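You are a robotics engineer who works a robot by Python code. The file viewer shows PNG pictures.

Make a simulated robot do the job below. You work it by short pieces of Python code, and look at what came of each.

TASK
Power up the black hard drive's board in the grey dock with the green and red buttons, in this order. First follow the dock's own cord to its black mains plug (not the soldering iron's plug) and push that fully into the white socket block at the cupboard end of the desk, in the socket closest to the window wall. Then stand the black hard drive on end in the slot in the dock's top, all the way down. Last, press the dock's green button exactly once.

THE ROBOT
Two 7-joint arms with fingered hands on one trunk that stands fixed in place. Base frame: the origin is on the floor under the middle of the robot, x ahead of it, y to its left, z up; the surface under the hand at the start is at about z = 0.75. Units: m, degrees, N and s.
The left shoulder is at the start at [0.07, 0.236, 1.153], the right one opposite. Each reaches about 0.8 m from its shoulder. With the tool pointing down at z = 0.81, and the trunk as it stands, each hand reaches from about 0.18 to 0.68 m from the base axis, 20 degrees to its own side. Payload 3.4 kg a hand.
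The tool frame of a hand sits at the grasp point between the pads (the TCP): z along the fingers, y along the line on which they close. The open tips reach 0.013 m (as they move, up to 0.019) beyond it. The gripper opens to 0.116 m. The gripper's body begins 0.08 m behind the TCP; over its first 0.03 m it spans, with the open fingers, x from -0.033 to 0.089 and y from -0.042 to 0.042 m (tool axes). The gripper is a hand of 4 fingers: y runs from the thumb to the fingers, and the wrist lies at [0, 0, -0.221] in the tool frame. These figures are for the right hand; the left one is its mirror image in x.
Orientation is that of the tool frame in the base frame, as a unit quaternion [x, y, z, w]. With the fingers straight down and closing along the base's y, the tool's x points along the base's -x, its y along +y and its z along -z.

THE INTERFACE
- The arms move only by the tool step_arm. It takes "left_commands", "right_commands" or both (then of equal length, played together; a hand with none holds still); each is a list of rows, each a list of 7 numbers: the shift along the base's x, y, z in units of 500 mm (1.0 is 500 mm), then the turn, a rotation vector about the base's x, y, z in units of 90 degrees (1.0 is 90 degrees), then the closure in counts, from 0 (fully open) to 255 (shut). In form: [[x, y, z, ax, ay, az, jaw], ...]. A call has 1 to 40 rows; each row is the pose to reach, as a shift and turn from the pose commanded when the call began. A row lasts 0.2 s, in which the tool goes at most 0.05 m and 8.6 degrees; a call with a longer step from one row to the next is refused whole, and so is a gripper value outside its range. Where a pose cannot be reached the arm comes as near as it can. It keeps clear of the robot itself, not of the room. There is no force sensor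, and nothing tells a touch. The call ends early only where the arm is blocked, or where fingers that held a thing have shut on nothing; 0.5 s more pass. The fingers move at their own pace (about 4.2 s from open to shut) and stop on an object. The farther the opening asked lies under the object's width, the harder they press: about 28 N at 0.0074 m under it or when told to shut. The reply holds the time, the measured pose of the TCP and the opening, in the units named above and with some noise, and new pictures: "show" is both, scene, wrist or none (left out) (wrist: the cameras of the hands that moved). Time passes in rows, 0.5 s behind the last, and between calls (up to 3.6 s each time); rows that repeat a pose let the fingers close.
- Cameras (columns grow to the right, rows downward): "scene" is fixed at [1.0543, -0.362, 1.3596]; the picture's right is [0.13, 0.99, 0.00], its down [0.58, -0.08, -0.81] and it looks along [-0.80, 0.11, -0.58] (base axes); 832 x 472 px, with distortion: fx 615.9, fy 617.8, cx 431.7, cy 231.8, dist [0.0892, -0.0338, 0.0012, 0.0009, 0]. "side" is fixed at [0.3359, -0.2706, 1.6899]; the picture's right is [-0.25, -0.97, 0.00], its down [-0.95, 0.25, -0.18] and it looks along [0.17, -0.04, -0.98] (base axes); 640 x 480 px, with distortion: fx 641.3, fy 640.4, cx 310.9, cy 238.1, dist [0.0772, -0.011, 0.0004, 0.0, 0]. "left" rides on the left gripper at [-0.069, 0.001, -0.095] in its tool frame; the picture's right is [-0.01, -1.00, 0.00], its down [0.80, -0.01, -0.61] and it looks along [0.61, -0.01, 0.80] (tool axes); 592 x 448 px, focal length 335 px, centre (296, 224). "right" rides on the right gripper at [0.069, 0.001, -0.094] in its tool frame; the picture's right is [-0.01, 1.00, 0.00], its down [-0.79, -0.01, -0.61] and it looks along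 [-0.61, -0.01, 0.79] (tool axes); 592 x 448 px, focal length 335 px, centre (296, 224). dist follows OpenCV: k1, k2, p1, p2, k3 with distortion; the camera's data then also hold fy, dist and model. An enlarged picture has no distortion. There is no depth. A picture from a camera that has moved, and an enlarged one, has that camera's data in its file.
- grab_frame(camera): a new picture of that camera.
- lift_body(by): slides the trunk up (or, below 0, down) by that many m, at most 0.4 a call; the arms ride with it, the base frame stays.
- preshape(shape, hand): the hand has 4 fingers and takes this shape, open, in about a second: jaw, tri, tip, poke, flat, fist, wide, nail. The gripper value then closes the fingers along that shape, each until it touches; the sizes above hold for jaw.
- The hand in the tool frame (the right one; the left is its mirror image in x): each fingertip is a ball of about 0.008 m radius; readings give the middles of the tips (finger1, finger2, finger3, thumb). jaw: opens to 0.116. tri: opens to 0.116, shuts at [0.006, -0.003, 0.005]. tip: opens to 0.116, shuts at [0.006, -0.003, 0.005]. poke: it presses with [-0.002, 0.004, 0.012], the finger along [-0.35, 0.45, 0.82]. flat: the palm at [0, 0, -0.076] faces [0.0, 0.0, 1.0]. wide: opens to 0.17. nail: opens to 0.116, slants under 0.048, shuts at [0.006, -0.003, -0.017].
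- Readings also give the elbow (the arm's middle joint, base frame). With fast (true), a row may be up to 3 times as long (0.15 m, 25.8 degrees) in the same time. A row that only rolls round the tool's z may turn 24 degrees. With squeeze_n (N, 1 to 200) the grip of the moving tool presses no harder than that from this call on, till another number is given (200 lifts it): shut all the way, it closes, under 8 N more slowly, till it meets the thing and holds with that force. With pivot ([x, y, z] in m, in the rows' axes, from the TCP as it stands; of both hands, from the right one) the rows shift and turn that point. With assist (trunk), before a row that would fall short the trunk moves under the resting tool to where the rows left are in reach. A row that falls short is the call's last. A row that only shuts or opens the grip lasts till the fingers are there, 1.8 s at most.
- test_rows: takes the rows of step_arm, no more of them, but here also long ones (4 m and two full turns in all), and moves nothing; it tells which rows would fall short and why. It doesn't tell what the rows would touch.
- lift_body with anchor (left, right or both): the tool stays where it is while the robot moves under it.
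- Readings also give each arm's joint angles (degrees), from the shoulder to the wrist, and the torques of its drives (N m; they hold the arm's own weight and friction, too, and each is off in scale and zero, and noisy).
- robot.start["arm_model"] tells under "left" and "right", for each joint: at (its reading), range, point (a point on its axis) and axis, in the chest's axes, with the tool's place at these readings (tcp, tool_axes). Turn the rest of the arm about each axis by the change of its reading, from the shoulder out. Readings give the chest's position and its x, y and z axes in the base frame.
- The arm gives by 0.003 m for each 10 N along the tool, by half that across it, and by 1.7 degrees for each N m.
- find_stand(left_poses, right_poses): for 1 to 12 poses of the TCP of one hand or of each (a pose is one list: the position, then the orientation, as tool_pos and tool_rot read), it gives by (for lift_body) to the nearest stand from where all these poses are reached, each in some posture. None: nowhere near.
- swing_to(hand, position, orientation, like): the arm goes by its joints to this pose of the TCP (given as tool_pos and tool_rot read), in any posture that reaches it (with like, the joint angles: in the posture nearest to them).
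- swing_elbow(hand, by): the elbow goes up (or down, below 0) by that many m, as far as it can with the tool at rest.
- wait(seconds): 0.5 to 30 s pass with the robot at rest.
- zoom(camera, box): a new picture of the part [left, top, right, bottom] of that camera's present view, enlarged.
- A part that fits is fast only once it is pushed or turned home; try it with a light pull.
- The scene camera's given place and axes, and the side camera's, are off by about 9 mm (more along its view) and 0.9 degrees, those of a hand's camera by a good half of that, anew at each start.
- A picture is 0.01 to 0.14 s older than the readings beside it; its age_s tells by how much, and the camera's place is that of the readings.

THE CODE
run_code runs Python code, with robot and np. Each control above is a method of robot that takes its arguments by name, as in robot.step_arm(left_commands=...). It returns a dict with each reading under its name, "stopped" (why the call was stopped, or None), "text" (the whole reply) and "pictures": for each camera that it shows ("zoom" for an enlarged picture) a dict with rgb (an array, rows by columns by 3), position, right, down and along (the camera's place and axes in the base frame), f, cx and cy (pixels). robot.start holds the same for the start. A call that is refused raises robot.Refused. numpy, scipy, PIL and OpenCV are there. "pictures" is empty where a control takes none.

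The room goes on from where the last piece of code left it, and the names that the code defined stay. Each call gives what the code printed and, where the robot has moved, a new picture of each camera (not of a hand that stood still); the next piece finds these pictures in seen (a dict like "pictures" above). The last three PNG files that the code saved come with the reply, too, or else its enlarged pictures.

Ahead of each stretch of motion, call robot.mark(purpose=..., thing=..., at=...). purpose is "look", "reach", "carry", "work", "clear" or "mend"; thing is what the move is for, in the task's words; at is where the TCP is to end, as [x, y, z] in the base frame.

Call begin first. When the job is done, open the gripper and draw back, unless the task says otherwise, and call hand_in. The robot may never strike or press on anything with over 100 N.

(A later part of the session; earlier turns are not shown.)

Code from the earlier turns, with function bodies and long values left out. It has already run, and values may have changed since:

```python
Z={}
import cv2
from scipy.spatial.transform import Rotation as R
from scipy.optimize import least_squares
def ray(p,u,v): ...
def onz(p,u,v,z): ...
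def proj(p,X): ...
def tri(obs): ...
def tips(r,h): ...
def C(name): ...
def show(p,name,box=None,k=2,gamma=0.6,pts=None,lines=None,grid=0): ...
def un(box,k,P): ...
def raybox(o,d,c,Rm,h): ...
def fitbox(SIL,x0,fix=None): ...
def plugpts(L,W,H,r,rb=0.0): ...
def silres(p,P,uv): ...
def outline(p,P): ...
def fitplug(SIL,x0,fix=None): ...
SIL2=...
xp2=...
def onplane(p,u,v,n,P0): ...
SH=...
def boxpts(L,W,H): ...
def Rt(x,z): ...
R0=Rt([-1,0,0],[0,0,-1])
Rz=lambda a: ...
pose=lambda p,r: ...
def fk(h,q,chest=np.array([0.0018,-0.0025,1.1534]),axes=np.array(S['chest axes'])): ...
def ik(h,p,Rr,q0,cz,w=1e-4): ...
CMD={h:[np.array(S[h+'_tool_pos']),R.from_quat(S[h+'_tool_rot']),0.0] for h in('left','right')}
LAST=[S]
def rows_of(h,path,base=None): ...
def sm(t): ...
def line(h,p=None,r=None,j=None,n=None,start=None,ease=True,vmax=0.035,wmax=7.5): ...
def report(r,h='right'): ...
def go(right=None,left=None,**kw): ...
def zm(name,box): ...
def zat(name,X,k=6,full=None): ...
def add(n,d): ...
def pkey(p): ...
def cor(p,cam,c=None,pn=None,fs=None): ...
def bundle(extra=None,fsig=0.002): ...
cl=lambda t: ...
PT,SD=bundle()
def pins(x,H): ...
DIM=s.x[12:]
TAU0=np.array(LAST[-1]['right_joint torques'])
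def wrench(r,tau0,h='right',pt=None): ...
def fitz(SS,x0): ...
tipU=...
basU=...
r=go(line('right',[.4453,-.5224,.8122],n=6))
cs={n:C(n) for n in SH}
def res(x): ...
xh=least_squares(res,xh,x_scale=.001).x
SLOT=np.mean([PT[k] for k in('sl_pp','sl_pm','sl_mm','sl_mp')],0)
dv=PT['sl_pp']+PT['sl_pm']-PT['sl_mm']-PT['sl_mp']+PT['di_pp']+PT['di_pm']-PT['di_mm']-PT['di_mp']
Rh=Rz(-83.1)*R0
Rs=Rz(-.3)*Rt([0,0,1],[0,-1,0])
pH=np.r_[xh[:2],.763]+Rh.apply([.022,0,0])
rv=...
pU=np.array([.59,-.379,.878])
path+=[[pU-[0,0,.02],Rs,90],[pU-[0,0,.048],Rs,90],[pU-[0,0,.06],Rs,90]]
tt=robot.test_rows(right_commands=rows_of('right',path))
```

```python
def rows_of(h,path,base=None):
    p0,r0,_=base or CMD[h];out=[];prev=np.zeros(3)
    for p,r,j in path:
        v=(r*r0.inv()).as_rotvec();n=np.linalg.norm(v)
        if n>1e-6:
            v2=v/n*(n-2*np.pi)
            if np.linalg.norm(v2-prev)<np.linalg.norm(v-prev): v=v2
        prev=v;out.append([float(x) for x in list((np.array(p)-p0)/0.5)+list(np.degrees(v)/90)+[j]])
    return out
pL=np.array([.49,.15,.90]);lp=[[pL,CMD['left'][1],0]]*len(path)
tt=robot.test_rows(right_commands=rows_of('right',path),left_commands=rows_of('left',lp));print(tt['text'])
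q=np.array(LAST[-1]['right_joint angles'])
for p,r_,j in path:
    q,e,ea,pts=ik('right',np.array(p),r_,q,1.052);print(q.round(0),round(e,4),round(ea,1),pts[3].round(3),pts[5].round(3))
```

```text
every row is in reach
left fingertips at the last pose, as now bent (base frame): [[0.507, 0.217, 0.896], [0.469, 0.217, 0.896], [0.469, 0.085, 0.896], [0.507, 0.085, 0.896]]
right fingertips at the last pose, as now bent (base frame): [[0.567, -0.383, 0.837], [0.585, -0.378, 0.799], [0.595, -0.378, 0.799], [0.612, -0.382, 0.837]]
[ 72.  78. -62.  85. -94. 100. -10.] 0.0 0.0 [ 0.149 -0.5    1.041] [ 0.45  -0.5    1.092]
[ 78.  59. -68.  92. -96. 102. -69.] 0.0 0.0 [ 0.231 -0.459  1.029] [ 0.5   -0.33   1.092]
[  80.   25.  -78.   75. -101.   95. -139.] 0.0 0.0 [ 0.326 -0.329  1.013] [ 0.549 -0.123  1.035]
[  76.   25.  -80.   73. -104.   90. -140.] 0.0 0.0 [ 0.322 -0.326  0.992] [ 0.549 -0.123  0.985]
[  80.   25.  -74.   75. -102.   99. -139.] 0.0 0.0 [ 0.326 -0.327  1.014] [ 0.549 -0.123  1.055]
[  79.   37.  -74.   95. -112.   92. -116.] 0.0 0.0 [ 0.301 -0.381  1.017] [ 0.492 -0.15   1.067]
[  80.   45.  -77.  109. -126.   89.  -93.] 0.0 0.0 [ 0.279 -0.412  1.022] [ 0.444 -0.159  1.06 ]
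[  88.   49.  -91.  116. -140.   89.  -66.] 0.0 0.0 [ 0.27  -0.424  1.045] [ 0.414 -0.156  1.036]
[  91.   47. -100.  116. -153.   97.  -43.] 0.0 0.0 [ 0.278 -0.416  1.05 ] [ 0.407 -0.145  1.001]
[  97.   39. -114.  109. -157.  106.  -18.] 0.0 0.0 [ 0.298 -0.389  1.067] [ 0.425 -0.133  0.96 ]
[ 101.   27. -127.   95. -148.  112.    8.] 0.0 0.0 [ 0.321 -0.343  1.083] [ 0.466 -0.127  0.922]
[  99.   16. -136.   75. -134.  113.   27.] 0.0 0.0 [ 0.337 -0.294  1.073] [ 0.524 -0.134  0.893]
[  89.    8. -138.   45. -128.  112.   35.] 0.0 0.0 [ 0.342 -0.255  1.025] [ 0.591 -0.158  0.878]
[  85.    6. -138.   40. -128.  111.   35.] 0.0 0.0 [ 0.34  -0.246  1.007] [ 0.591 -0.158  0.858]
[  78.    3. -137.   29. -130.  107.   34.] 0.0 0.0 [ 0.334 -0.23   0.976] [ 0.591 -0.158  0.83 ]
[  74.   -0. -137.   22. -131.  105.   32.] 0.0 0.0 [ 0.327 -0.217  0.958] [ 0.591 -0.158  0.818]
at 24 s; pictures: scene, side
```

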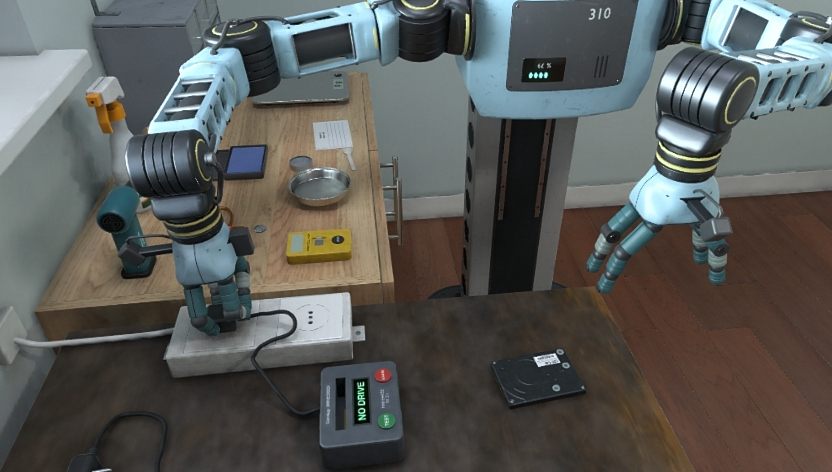

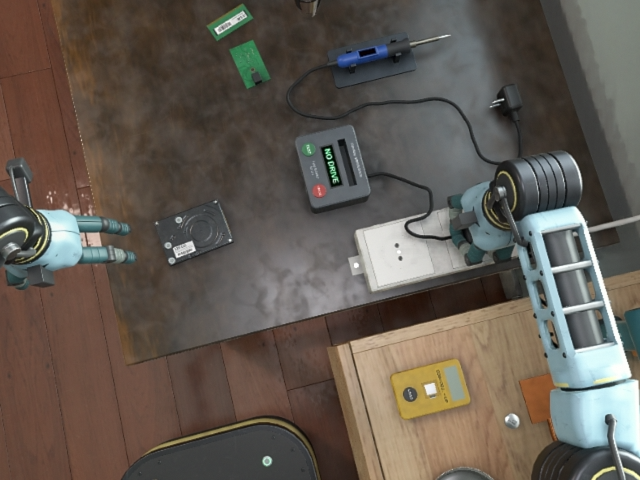

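```python
p0,r0,_=CMD['right']
robot.mark(purpose='clear',thing="the dock's black mains plug",at=[.447,-.518,.85])
pa=[[p0,r0,150]]+line('right',[.447,-.518,.85],Rz(92)*R0,j=105,n=4,start=[p0,r0,150])
r=go(pa)
robot.mark(purpose='reach',thing='the black hard drive',at=[float(v) for v in pH.round(4)])
p0=CMD['right'][0].copy();p1=pH+[0,0,.035];N=29;pa=[];lp=[];l0=CMD['left'][0].copy()
def trap(t,a=.18):
    v=1/(1-a)
    return v*t*t/(2*a) if t<a else (1-v*(1-t)**2/(2*a) if t>1-a else v*(t-a/2))
for i in range(1,N+1):
    t=i/N;s=trap(t);p=p0+(p1-p0)*sm(t);p[2]=p0[2]+.012*sm(cl(t/.3))+(p1[2]-p0[2]-.012)*sm(cl((t-.58)/.42))
    pa.append([p,Rz(92+(276.9-92)*s)*R0,105-30*cl(i/5)]);lp.append([l0+(pL-l0)*sm(cl(i/16)),CMD['left'][1],0])
print(robot.test_rows(right_commands=rows_of('right',pa),left_commands=rows_of('left',lp))['text'])
r=go(pa,lp)
zm('right_m1',[100,100,500,403]);zm('scene_m',[468,325,607,404]);zm('scene_l',[155,270,294,349]);
```

```text
t 26.6 stopped None
right pos [ 0.4465 -0.5181  0.8512] err mm [-0.5 -0.1  1.2] rot err [0.16 0.33 0.11] w 0.0677
 q [70.6, 80.1, -63.6, 83.6, -94.1, 97.0, 0.4] tau [7.84, 3.08, 6.01, 0.25, 0.02, 0.03, 0.02] chest [0.0026, -0.0021, 1.0523]
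 tips [[0.0183, 0.0413, 0.0051], [-0.0187, 0.0417, 0.0044], [-0.0191, -0.0422, 0.0045], [0.0177, -0.043, 0.0049]]
every row is in reach
left fingertips at the last pose, as now bent (base frame): [[0.507, 0.217, 0.896], [0.469, 0.217, 0.896], [0.469, 0.085, 0.896], [0.507, 0.085, 0.896]]
right fingertips at the last pose, as now bent (base frame): [[0.589, -0.099, 0.793], [0.593, -0.137, 0.794], [0.51, -0.147, 0.793], [0.506, -0.11, 0.793]]
t 33.5 stopped None
right pos [ 0.5486 -0.123   0.7984] err mm [-0.9 -0.1  0.4] rot err [-0.23 -0.26  0.07] w 0.0821
 q [78.8, 26.2, -78.7, 76.4, -101.6, 93.6, -138.1] tau [13.26, 0.41, 5.62, 1.38, 0.06, 0.03, 0.03] chest [0.0037, 0.0007, 1.0521]
 tips [[0.0186, 0.0485, 0.0049], [-0.0186, 0.0494, 0.0053], [-0.0191, -0.0494, 0.0046], [0.0186, -0.0493, 0.0042]]
t 33.5 stopped None
left pos [0.4889 0.1506 0.9002] err mm [-1.1  0.6  0.2] rot err [-0.   -0.11 -0.11] w 0.116
 q [88.7, 38.2, -75.9, 95.7, -89.8, 103.4, -32.7] tau [12.58, 0.42, 7.87, 0.7, 0.04, -0.16, -0.06] chest [0.0037, 0.0007, 1.0521]
 tips [[-0.0191, 0.0658, 0.0053], [0.019, 0.0657, 0.0045], [0.0189, -0.0666, 0.0047], [-0.0192, -0.0659, 0.0047]]
at 33 s; pictures: scene, right, left, side, 099_zoom.png, 100_zoom.png, 101_zoom.png
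```

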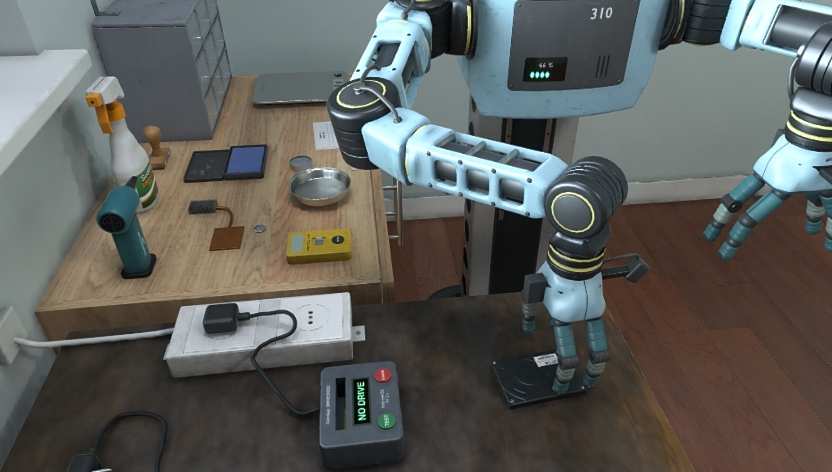

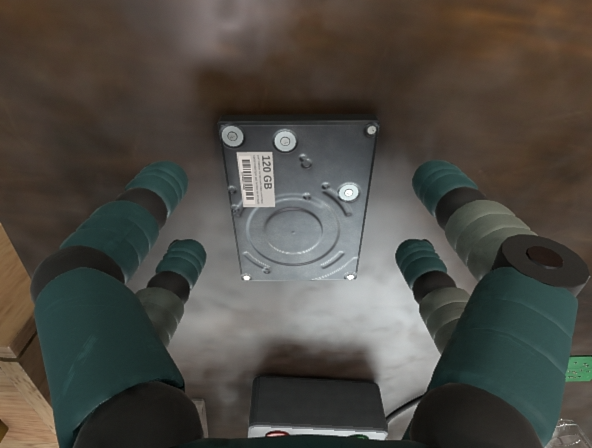

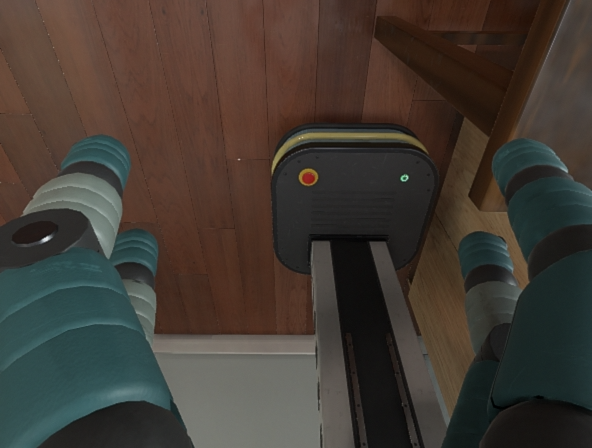

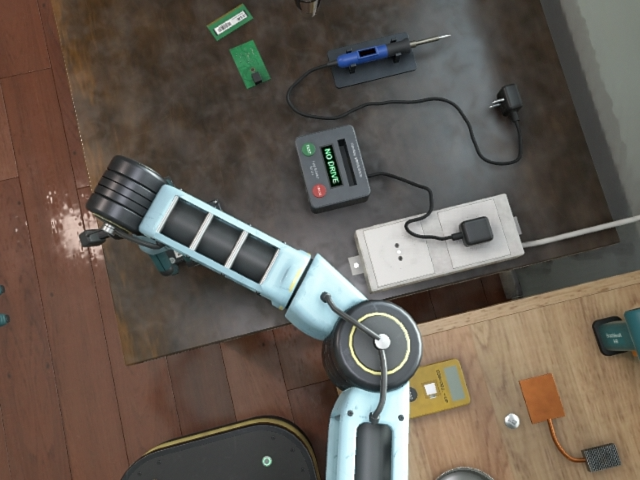

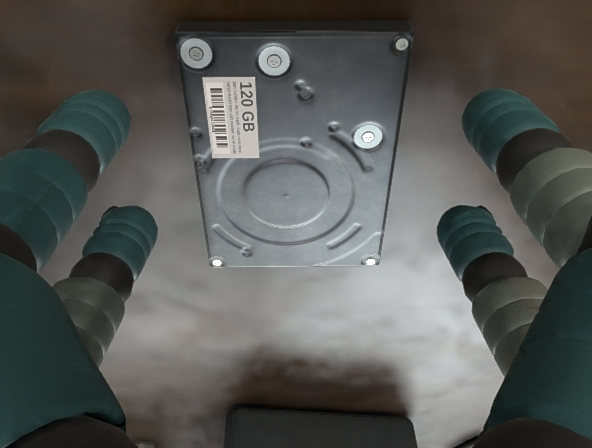

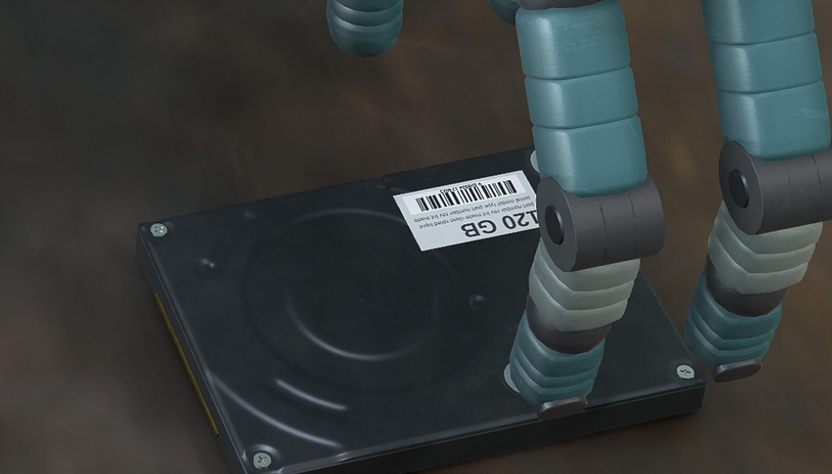

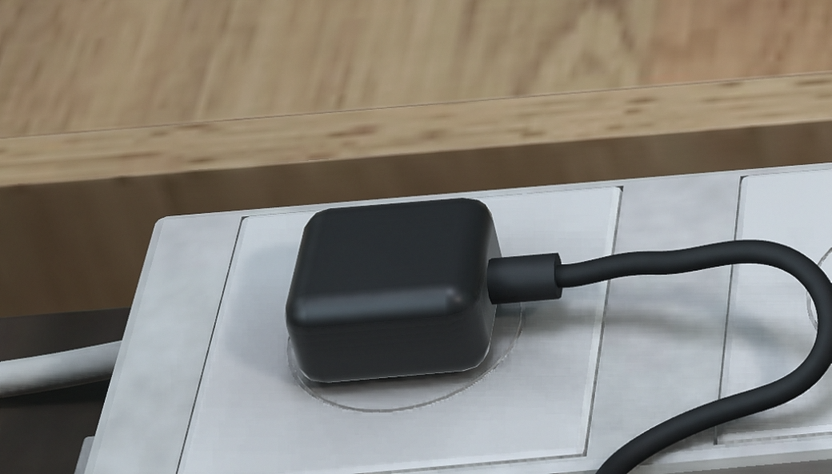

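```python
zm('right_m2',[180,110,420,292]);zm('side_l',[425,190,531,270])
HK=['s1','s2','s3','s4','s5','s6','sc']
print(proj(C('right_m2'),np.array([PT[k] for k in HK])))
show(Z['right_m2'],'a',[80,10,510,440],2,gamma=1)
Q=R.from_euler('ZYX',[89.65,0,0],degrees=True).apply(plugpts(*DIM))+[.4444,-.535,.802]
show(Z['side_l'],'b',[150,110,450,370],2,lines=[outline(C('side_l'),Q)])
show(Z['scene_l'],'c',[250,170,580,420],2,lines=[outline(C('scene_l'),Q)])
```

```text
[[471.1651  48.5701]
 [414.1193 203.4773]
 [256.4546  76.92  ]
 [125.5738  64.174 ]
 [418.8326 412.294 ]
 [162.0516 413.8329]
 [277.2918 301.4635]]
at 33 s; pictures: a.png, b.png, c.png
```

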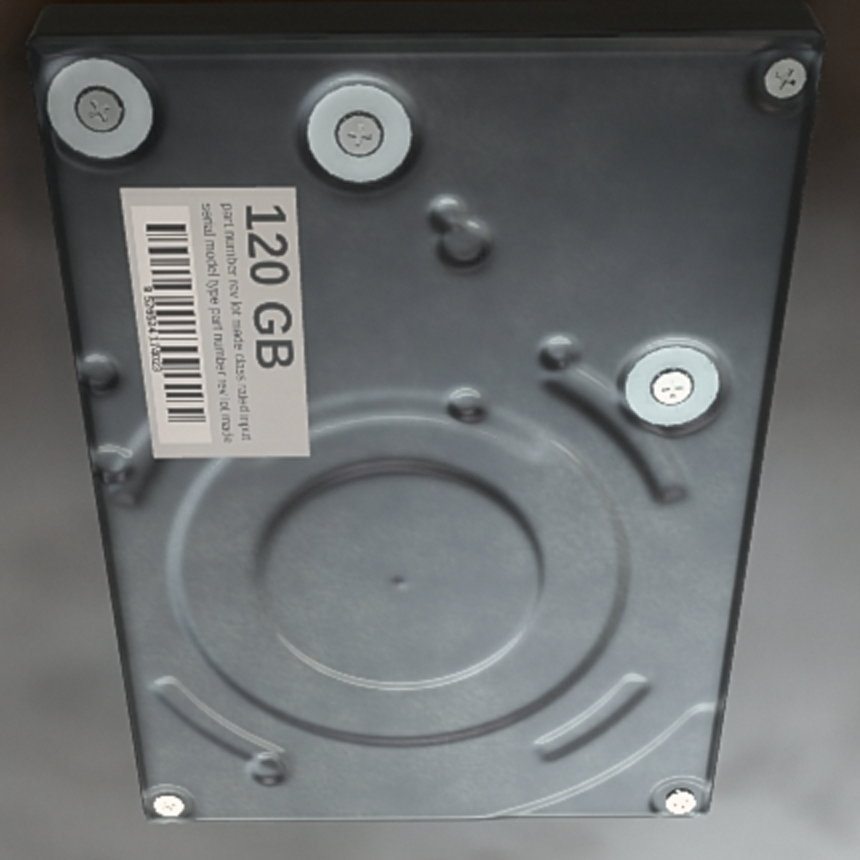

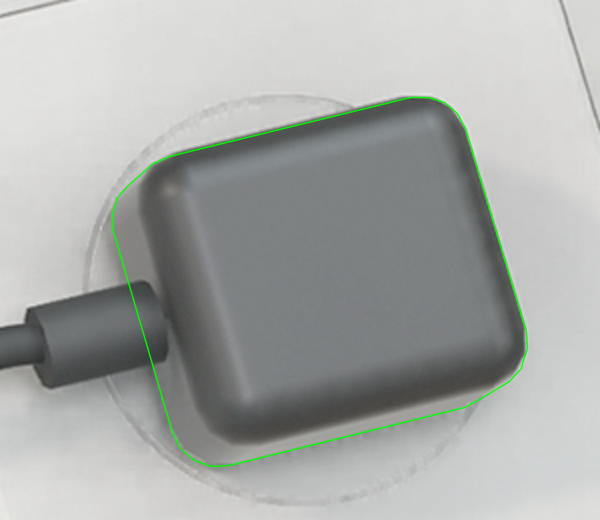

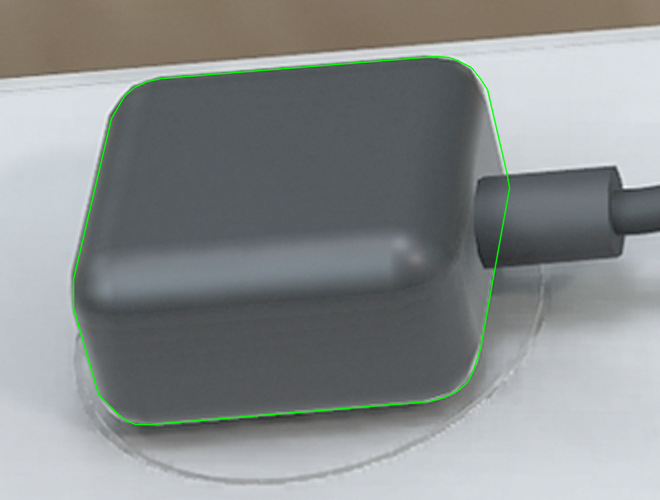

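```python
add('right_m2',dict(zip(HK,un([80,10],2,[(786,78),(672,387),(359,134),(100,109),(680,802),(169,804),(400,583)]))))
PT,SD=bundle()
cs={n:C(n) for n in SH};xh=least_squares(res,xh,x_scale=.001).x;print(xh[:3],np.degrees(xh[3]),xh[4:],PT['s3'])
TAU1=np.array(LAST[-1]['right_joint torques'])
pH=np.r_[xh[:2],.7617]+Rh.apply([.022,0,0]);print(pH)
pa=line('right',pH,j=82,n=7)
pa+=[[pH,Rh,255]]
r=go(pa,squeeze_n=22);print(tips(r,'right'),wrench(r,TAU1))
zm('right_n1',[120,90,480,362]);zm('scene_n',[480,330,619,409]);
```

```text
cost 45.05251619401712 416 big [(('right_c4', 'tip'), np.float64(2.1)), (np.int64(0), np.float64(2.2)), (np.int64(16), np.float64(-2.4))]
scene [ 0.013  -0.0024  0.0013] [-0.2557  0.1225 -0.3025] 0.0004
side [-0.0023 -0.0054 -0.0013] [-0.2065 -0.0194 -0.2235] 0.0003
right [-0.0003 -0.0052 -0.0121] [-0.4425  0.0022 -0.1523] 0.0004
left [-0.0037 -0.0004  0.0026] [ 0.0308 -0.1946  0.0468] 0.0002
[ 0.5522 -0.1448  0.7547] -82.91458109238663 [0.0993 0.0702 0.0074] [ 0.541  -0.1047  0.7593]
[ 0.5495 -0.123   0.7617]
t 36.6 stopped None
right pos [ 0.5487 -0.1229  0.762 ] err mm [-0.8  0.1  0.3] rot err [-0.24 -0.1  -0.09] w 0.0621
 q [75.9, 25.6, -80.4, 74.5, -103.4, 89.8, -139.0] tau [11.21, -0.15, 4.1, 0.6, -0.05, -0.1, 0.03] chest [0.0032, -0.0011, 1.0522]
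 tips [[0.0189, 0.0398, 0.0044], [-0.0186, 0.0404, 0.0035], [-0.0201, -0.0385, 0.0038], [0.0191, -0.0391, 0.0043]]
[[ 0.586  -0.0994  0.7576]
 [ 0.591  -0.1366  0.7586]
 [ 0.5129 -0.1474  0.7582]
 [ 0.5076 -0.1086  0.7576]] [ 0.8329  0.1707 -5.2178]
at 37 s; pictures: scene, right, side, 106_zoom.png, 107_zoom.png
```

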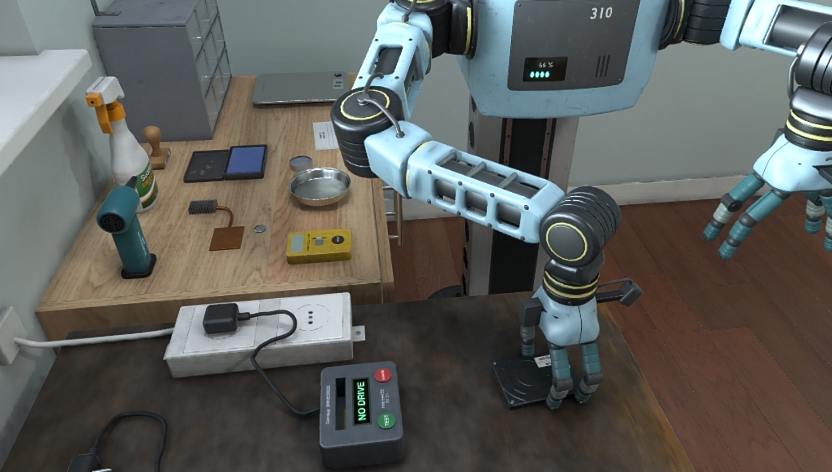

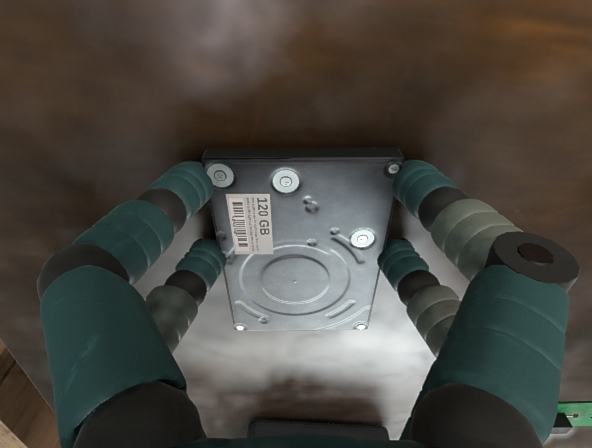

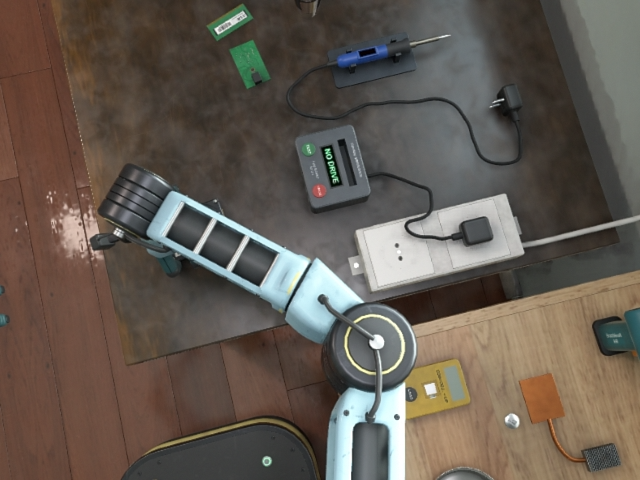

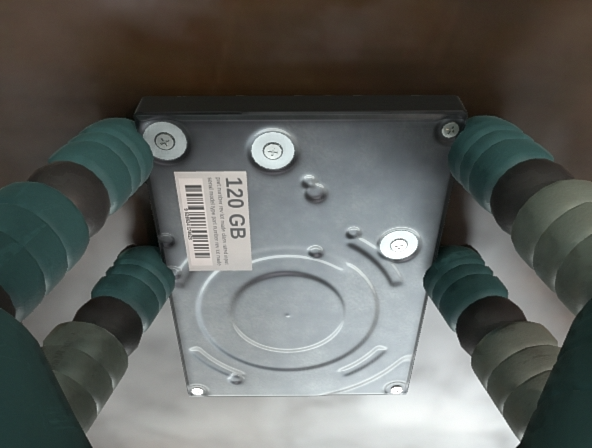

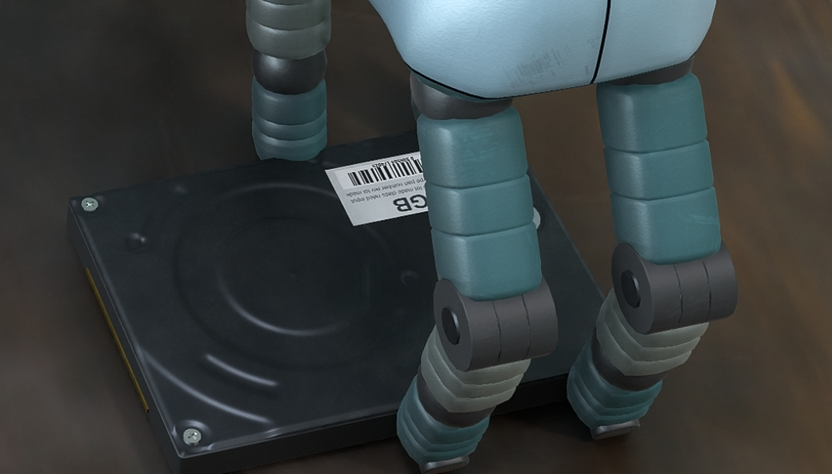

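```python
robot.mark(purpose='carry',thing='the black hard drive',at=[.59,-.380,.830])
r=go(line('right',pH+[0,-.002,.022],n=5));print(wrench(r,TAU1))
zm('right_o1',[120,90,480,362]);zm('scene_o',[480,320,619,399]);
def track(a,b,uv,w=14):
    A=cv2.cvtColor(a['rgb'],cv2.COLOR_RGB2GRAY).astype(np.float32);B=cv2.cvtColor(b['rgb'],cv2.COLOR_RGB2GRAY).astype(np.float32);out=[]
    for u,v in uv:
        T=cv2.resize(cv2.getRectSubPix(A,(2*w+1,2*w+1),(float(u),float(v))),None,fx=4,fy=4,interpolation=cv2.INTER_CUBIC)
        W=cv2.resize(cv2.getRectSubPix(B,(2*w+41,2*w+41),(float(u),float(v))),None,fx=4,fy=4,interpolation=cv2.INTER_CUBIC)
        _,m,_,l=cv2.minMaxLoc(cv2.matchTemplate(W,T,cv2.TM_CCOEFF_NORMED));out.append([l[0]/4-20,l[1]/4-20,m])
    return np.array(out)
UVn=np.array([(449.5,130),(399,244),(273,151),(164,141),(397,390),(197.5,391.5),(289,316)])
print(track(Z['right_n1'],Z['right_o1'],UVn))
```

```text
t 38.1 stopped None
right pos [ 0.5496 -0.1257  0.7841] err mm [ 0.1 -0.7  0.4] rot err [-0.08 -0.09 -0.09] w 0.0621
 q [77.6, 26.5, -79.5, 75.9, -102.2, 91.9, -138.8] tau [13.81, -0.26, 5.76, 1.1, 0.02, 0.0, 0.01] chest [0.0042, -0.0013, 1.0522]
 tips [[0.0189, 0.0398, 0.0044], [-0.0186, 0.0404, 0.0035], [-0.0201, -0.0385, 0.0038], [0.0191, -0.0391, 0.0043]]
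[0.2715 0.0622 0.5717]
[[ 0.      0.      0.997 ]
 [ 0.     -0.25    0.9608]
 [ 0.      0.25    0.9727]
 [ 0.      0.25    0.9648]
 [ 0.25   -0.75    0.5853]
 [ 0.25   -0.5     0.921 ]
 [ 0.25   -0.25    0.9699]]
at 38 s; pictures: scene, right, side, 110_zoom.png, 111_zoom.png
```

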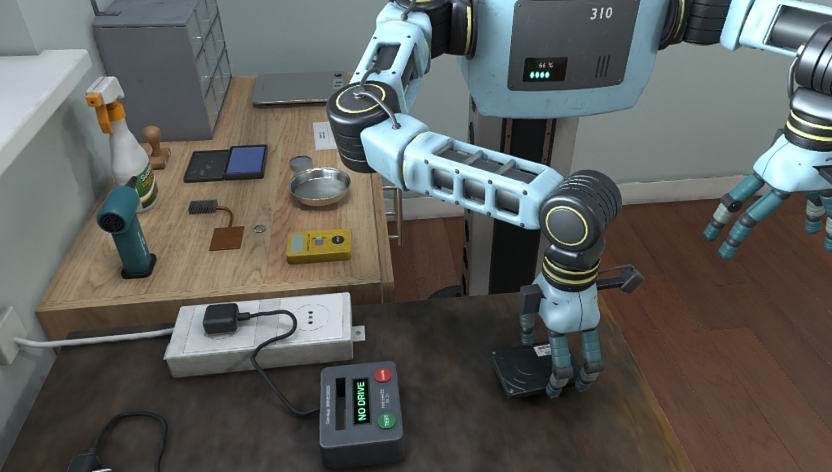

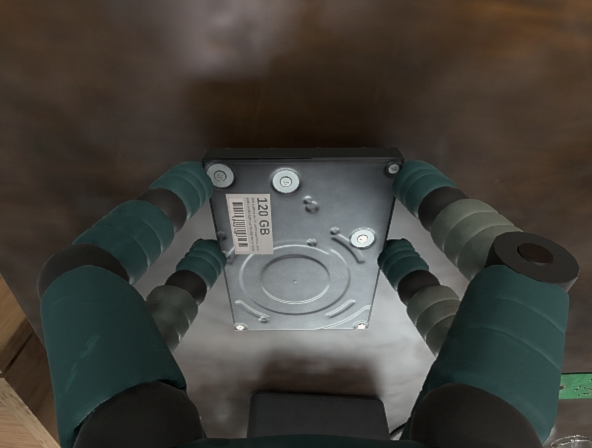

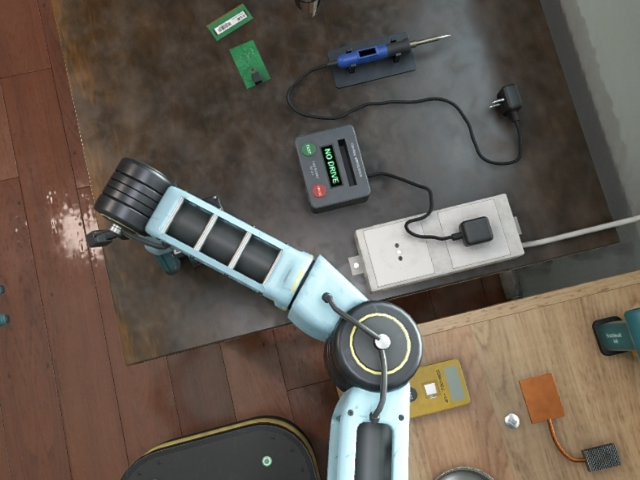

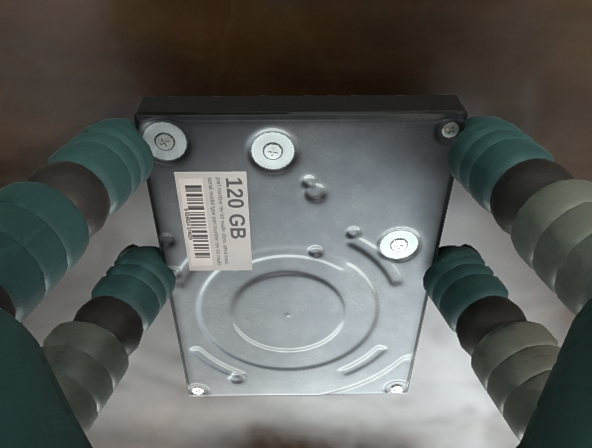

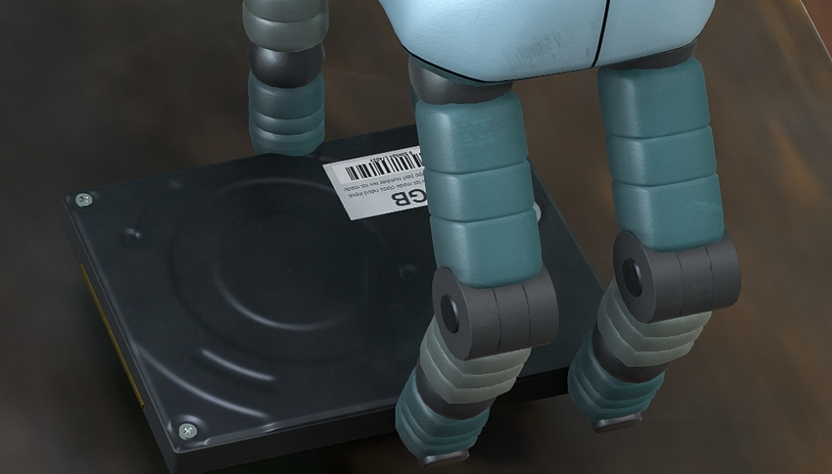

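```python
RD0=Rz(np.degrees(xh[3]))*R0;cD0=np.r_[xh[:2],.7546]
HM=RD0.inv().apply(np.array([PT[k] for k in HK])-cD0);print(HM)
def camtool(p):
    q=dict(p);al=np.array([-.6047,-.0043,.7964]);al/=np.linalg.norm(al);ri=np.array([-.0085,1,-.0012]);ri-=al*(al@ri);ri/=np.linalg.norm(ri)
    q['position']=np.array([.0694,.0002,-.0943]);q['along']=al;q['right']=ri;q['down']=np.cross(al,ri)
    return cor(q,'right',pn=np.zeros(6))
def pnp(cam,M,uv,x0):
    s=least_squares(lambda x:(proj(cam,R.from_rotvec(x[3:]).apply(M)+x[:3])-uv).ravel(),x0,x_scale=[.001]*3+[.01]*3);return s.x,np.abs(s.fun).max()
xd,e=pnp(camtool(Z['right_n1']),HM,UVn,[-.022,0,.007,0,0,0]);print(xd[:3],np.degrees(xd[3:]),e)
SLOT=np.mean([PT[k] for k in('sl_pp','sl_pm','sl_mm','sl_mp')],0)
Rd=R.from_rotvec(xd[3:]);bot=xd[:3]+Rd.apply([-.05,0,0])
RT=Rz(-.25)*Rt([0,0,1],[0,-1,0])*Rd.inv();pU=SLOT+[0,0,.010]-RT.apply(bot);print(pU)
p0,r0,_=CMD['right'];rv=(RT*r0.inv()).as_rotvec()
if R.from_rotvec(rv/2).apply([0,0,-1])[0]<0: rv=rv/np.linalg.norm(rv)*(np.linalg.norm(rv)-2*np.pi)
N=32;pa=[];q=np.array(LAST[-1]['right_joint angles'])
DP=Rd.apply(boxpts(.1,.07,.0095))+xd[:3];HP=np.array([[-.055,0,-.095],[-.055,0,-.125],[.089,0,-.09],[.03,.07,-.04],[-.03,.07,-.04],[.03,-.07,-.04],[-.03,-.07,-.04]])
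for i in range(1,N+1):
    t=i/N;s=trap(cl((i-1)/(N-1)));p=p0+(pU-p0)*sm(t);p[2]=p0[2]+(pU[2]+.012-p0[2])*sm(cl(t/.5))-.012*sm(cl((t-.75)/.25))
    rr=R.from_rotvec(rv*s)*r0;pa.append([p,rr,255])
    if i%2==0:
        q,e,ea,pts=ik('right',p,rr,q,1.052);D=rr.apply(DP)+p;print(i,q.round(0),round(e,4),'low corner',D[D[:,2].argmin()].round(3),'hand low',(rr.apply(HP)+p)[:,2].min().round(3))
print(robot.test_rows(right_commands=rows_of('right',pa+[[pU-[0,0,.055],RT,255]]))['text'])
```

```text
[[ 0.0461  0.0315 -0.0047]
 [ 0.0142  0.0243 -0.0046]
 [ 0.0412 -0.0061 -0.0047]
 [ 0.0438 -0.0291 -0.0046]
 [-0.0458  0.0307 -0.0045]
 [-0.0457 -0.0317 -0.0046]
 [-0.011  -0.0031 -0.0042]]
[-0.0212  0.0019  0.0078] [ 0.275   0.3231 -0.0359] 1.418746804850059
[ 0.592  -0.3798  0.8732]
2 [  78.   26.  -79.   75. -102.   92. -139.] 0.0 low corner [ 0.525 -0.202  0.775] hand low 0.827
4 [  78.   30.  -79.   81. -104.   91. -133.] 0.0 low corner [ 0.523 -0.209  0.785] hand low 0.834
6 [  80.   35.  -80.   90. -108.   88. -122.] 0.0 low corner [ 0.518 -0.217  0.796] hand low 0.841
8 [  81.   41.  -80.  100. -116.   86. -107.] 0.0 low corner [ 0.513 -0.226  0.807] hand low 0.845
10 [  81.   45.  -82.  108. -126.   86.  -92.] 0.0 low corner [ 0.512 -0.237  0.817] hand low 0.848
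12 [  83.   48.  -85.  114. -135.   87.  -77.] 0.0 low corner [ 0.514 -0.249  0.824] hand low 0.849
14 [  82.   49.  -87.  117. -146.   92.  -64.] 0.0 low corner [ 0.52  -0.263  0.827] hand low 0.847
16 [  85.   48.  -94.  116. -155.   96.  -49.] 0.0 low corner [ 0.529 -0.278  0.823] hand low 0.841
18 [  89.   45. -104.  113. -160.  100.  -33.] 0.0 low corner [ 0.541 -0.294  0.816] hand low 0.833
20 [  91.   41. -111.  107. -162.  106.  -18.] 0.0 low corner [ 0.555 -0.311  0.81 ] hand low 0.828
22 [  92.   35. -116.   99. -160.  111.   -4.] 0.0 low corner [ 0.57  -0.329  0.807] hand low 0.828
24 [  94.   28. -122.   88. -154.  114.   10.] 0.0 low corner [ 0.586 -0.346  0.806] hand low 0.831
26 [  95.   20. -130.   74. -142.  114.   23.] 0.0 low corner [ 0.602 -0.363  0.805] hand low 0.833
28 [  91.   14. -132.   59. -136.  114.   31.] 0.0 low corner [ 0.615 -0.378  0.804] hand low 0.825
30 [  87.   10. -131.   47. -135.  114.   33.] 0.0 low corner [ 0.622 -0.379  0.803] hand low 0.82
32 [  85.    9. -130.   42. -136.  113.   33.] 0.0 low corner [ 0.625 -0.383  0.802] hand low 0.819
every row is in reach
right fingertips at the last pose, as now bent (base frame): [[0.552, -0.384, 0.837], [0.552, -0.383, 0.799], [0.631, -0.384, 0.799], [0.631, -0.384, 0.837]]
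at 38 s; pictures: scene, side
```

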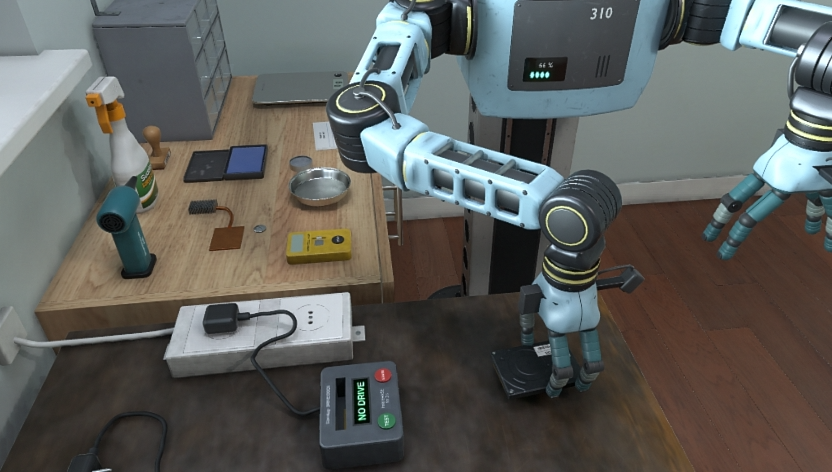

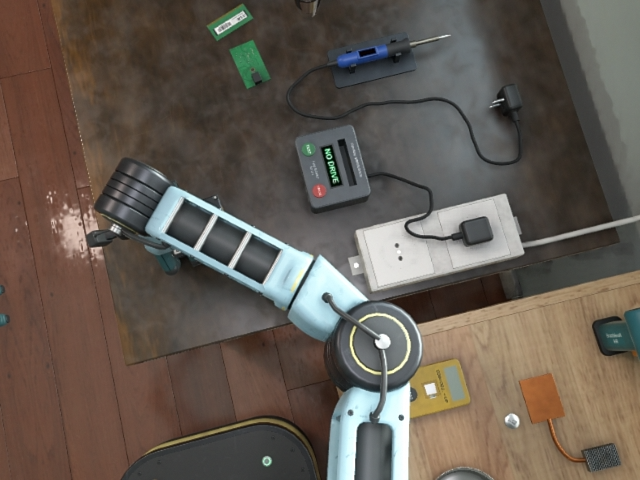

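```python
pa=[];q=np.array(LAST[-1]['right_joint angles']);worst=0;low=[]
for i in range(1,N+1):
    t=i/N;s=trap(cl((i-1)/(N-1)));p=p0+(pU-p0)*sm(cl(t/.94));p[2]=p0[2]+(pU[2]+.024-p0[2])*sm(cl(t/.6))-.024*sm(cl((t-.72)/.28));p[0]+=.03*np.sin(np.pi*t**1.6)**2
    rr=R.from_rotvec(rv*s)*r0;pa.append([p,rr,255])
    q,e,ea,pts=ik('right',p,rr,q,1.052);D=rr.apply(DP)+p;worst=max(worst,e)
    if i>14 and i%2==0: print(i,q.round(0),round(e,4),'low corner',D[D[:,2].argmin()].round(3))
tt=robot.test_rows(right_commands=rows_of('right',pa+[[pU-[0,0,.055],RT,255]]))['text'];print(tt)
if tt.startswith('every') and worst<.001:
    r=go(pa)
    zm('right_p1',[120,90,480,362]);zm('scene_p',[262,310,438,410]);zm('side_p',[280,115,408,211]);
    print(track(Z['right_n1'],Z['right_p1'],UVn))
```

```text
16 [  98.   47. -108.  111. -148.   88.  -45.] 0.0 low corner [ 0.553 -0.29   0.826]
18 [ 101.   42. -116.  107. -152.   92.  -29.] 0.0 low corner [ 0.57  -0.308  0.826]
20 [ 103.   36. -123.  101. -153.   97.  -14.] 0.0 low corner [ 0.587 -0.325  0.822]
22 [ 102.   30. -127.   92. -150.  102.   -1.] 0.0 low corner [ 0.602 -0.343  0.819]
24 [ 100.   24. -131.   81. -145.  106.   12.] 0.0 low corner [ 0.614 -0.359  0.817]
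26 [  97.   17. -135.   69. -138.  109.   22.] 0.0 low corner [ 0.622 -0.374  0.813]
28 [  93.   11. -137.   55. -131.  110.   30.] 0.0 low corner [ 0.626 -0.386  0.808]
30 [  90.    7. -139.   45. -127.  110.   34.] 0.0 low corner [ 0.626 -0.382  0.804]
32 [  88.    6. -140.   42. -125.  111.   35.] 0.0 low corner [ 0.625 -0.383  0.802]
every row is in reach
right fingertips at the last pose, as now bent (base frame): [[0.552, -0.384, 0.837], [0.552, -0.383, 0.799], [0.631, -0.384, 0.799], [0.631, -0.384, 0.837]]
t 45.1 stopped None
right pos [ 0.5925 -0.3803  0.8726] err mm [ 0.5 -0.5 -0.6] rot err [ 0.13 -0.08  0.18] w 0.0618
 q [85.0, 11.5, -125.6, 45.1, -140.3, 115.2, 32.7] tau [15.1, 0.52, 2.52, -2.36, -0.87, 0.6, 0.05] chest [0.0038, -0.0007, 1.052]
 tips [[0.0189, 0.0398, 0.0044], [-0.0186, 0.0404, 0.0035], [-0.0201, -0.0385, 0.0038], [0.0191, -0.0391, 0.0043]]
[[  0.      -1.       0.6071]
 [  0.       0.       0.7006]
 [ -0.25     0.25     0.5848]
 [  0.       0.25     0.7458]
 [ -5.5     20.       0.437 ]
 [  3.5    -17.75     0.2095]
 [  2.25     0.       0.4212]]
at 45 s; pictures: scene, right, side, 117_zoom.png, 118_zoom.png, 119_zoom.png
```

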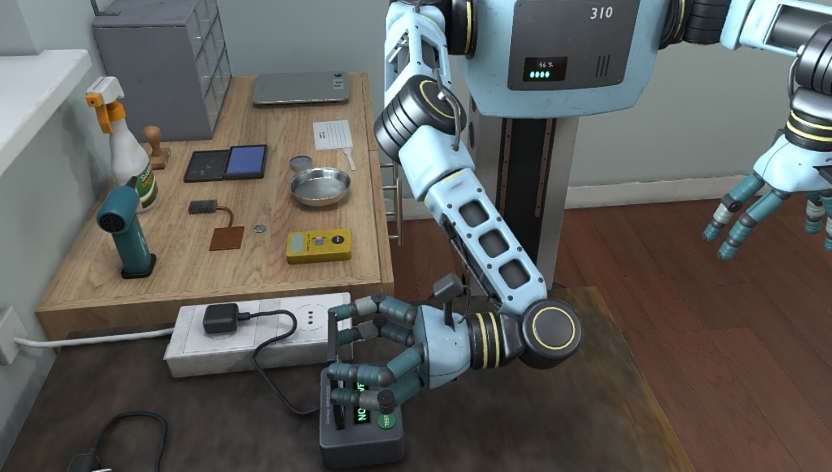

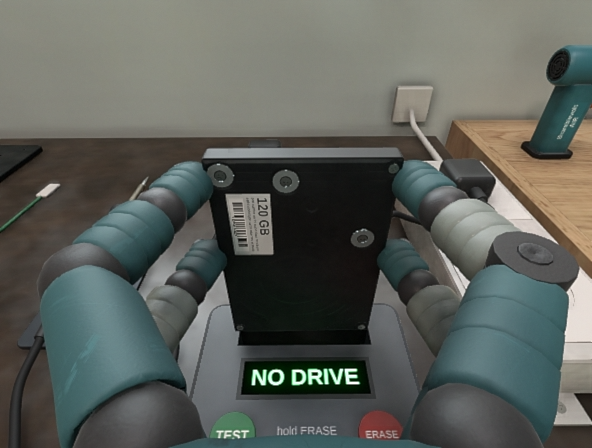

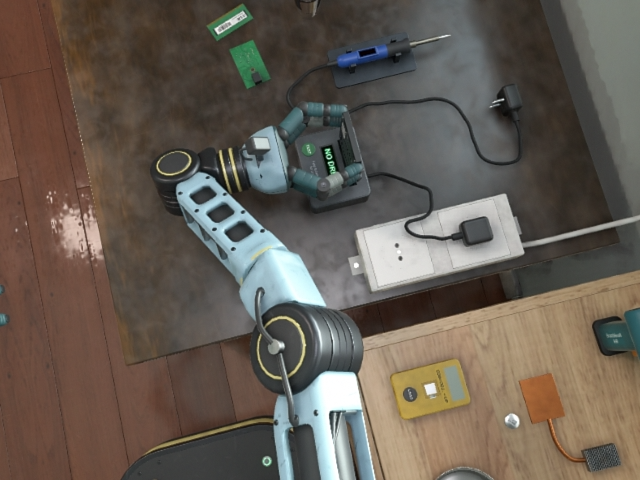

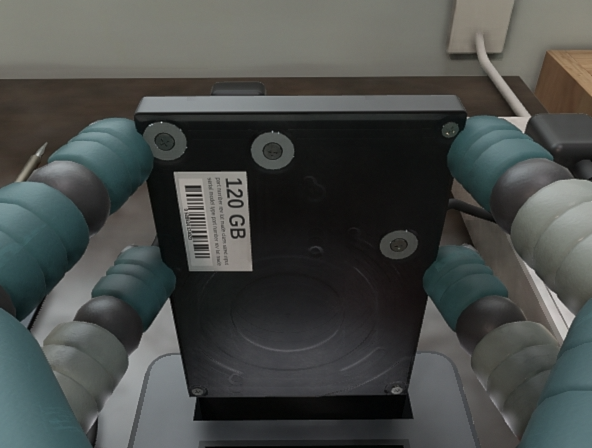

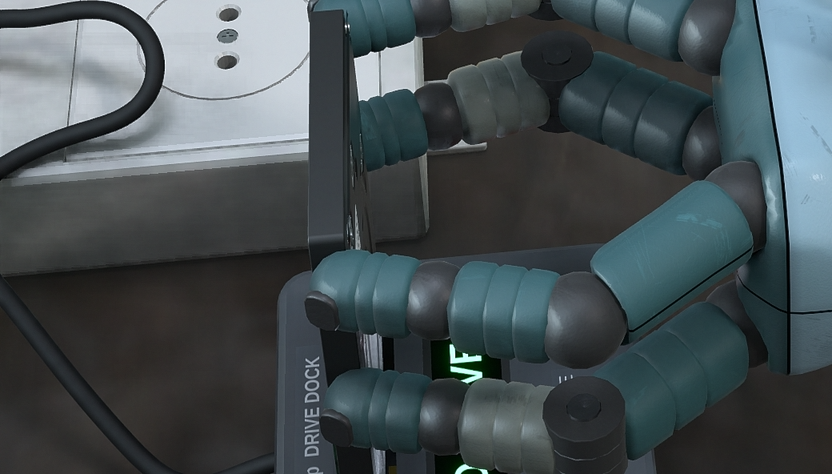

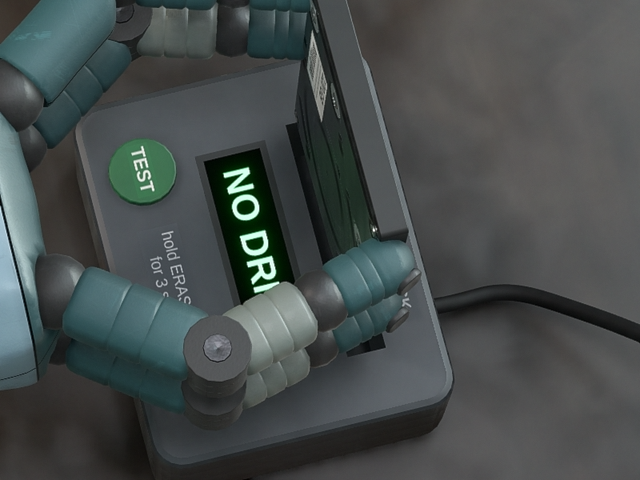

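```python
RP=LAST[-1];TAU2=np.array(RP['right_joint torques'])
zm('right_p2',[215,290,393,425]);zm('scene_p2',[275,365,414,444]);zm('scene_p3',[275,295,414,374]);zm('side_p2',[290,95,418,191])
show(Z['right_p2'],'a',None,2,gamma=.55)
show(Z['scene_p2'],'b',[280,180,580,440],4,gamma=.5)
show(Z['side_p2'],'c',[200,60,420,470],3,gamma=.6)
```

```text
at 45 s; pictures: a.png, b.png, c.png
```

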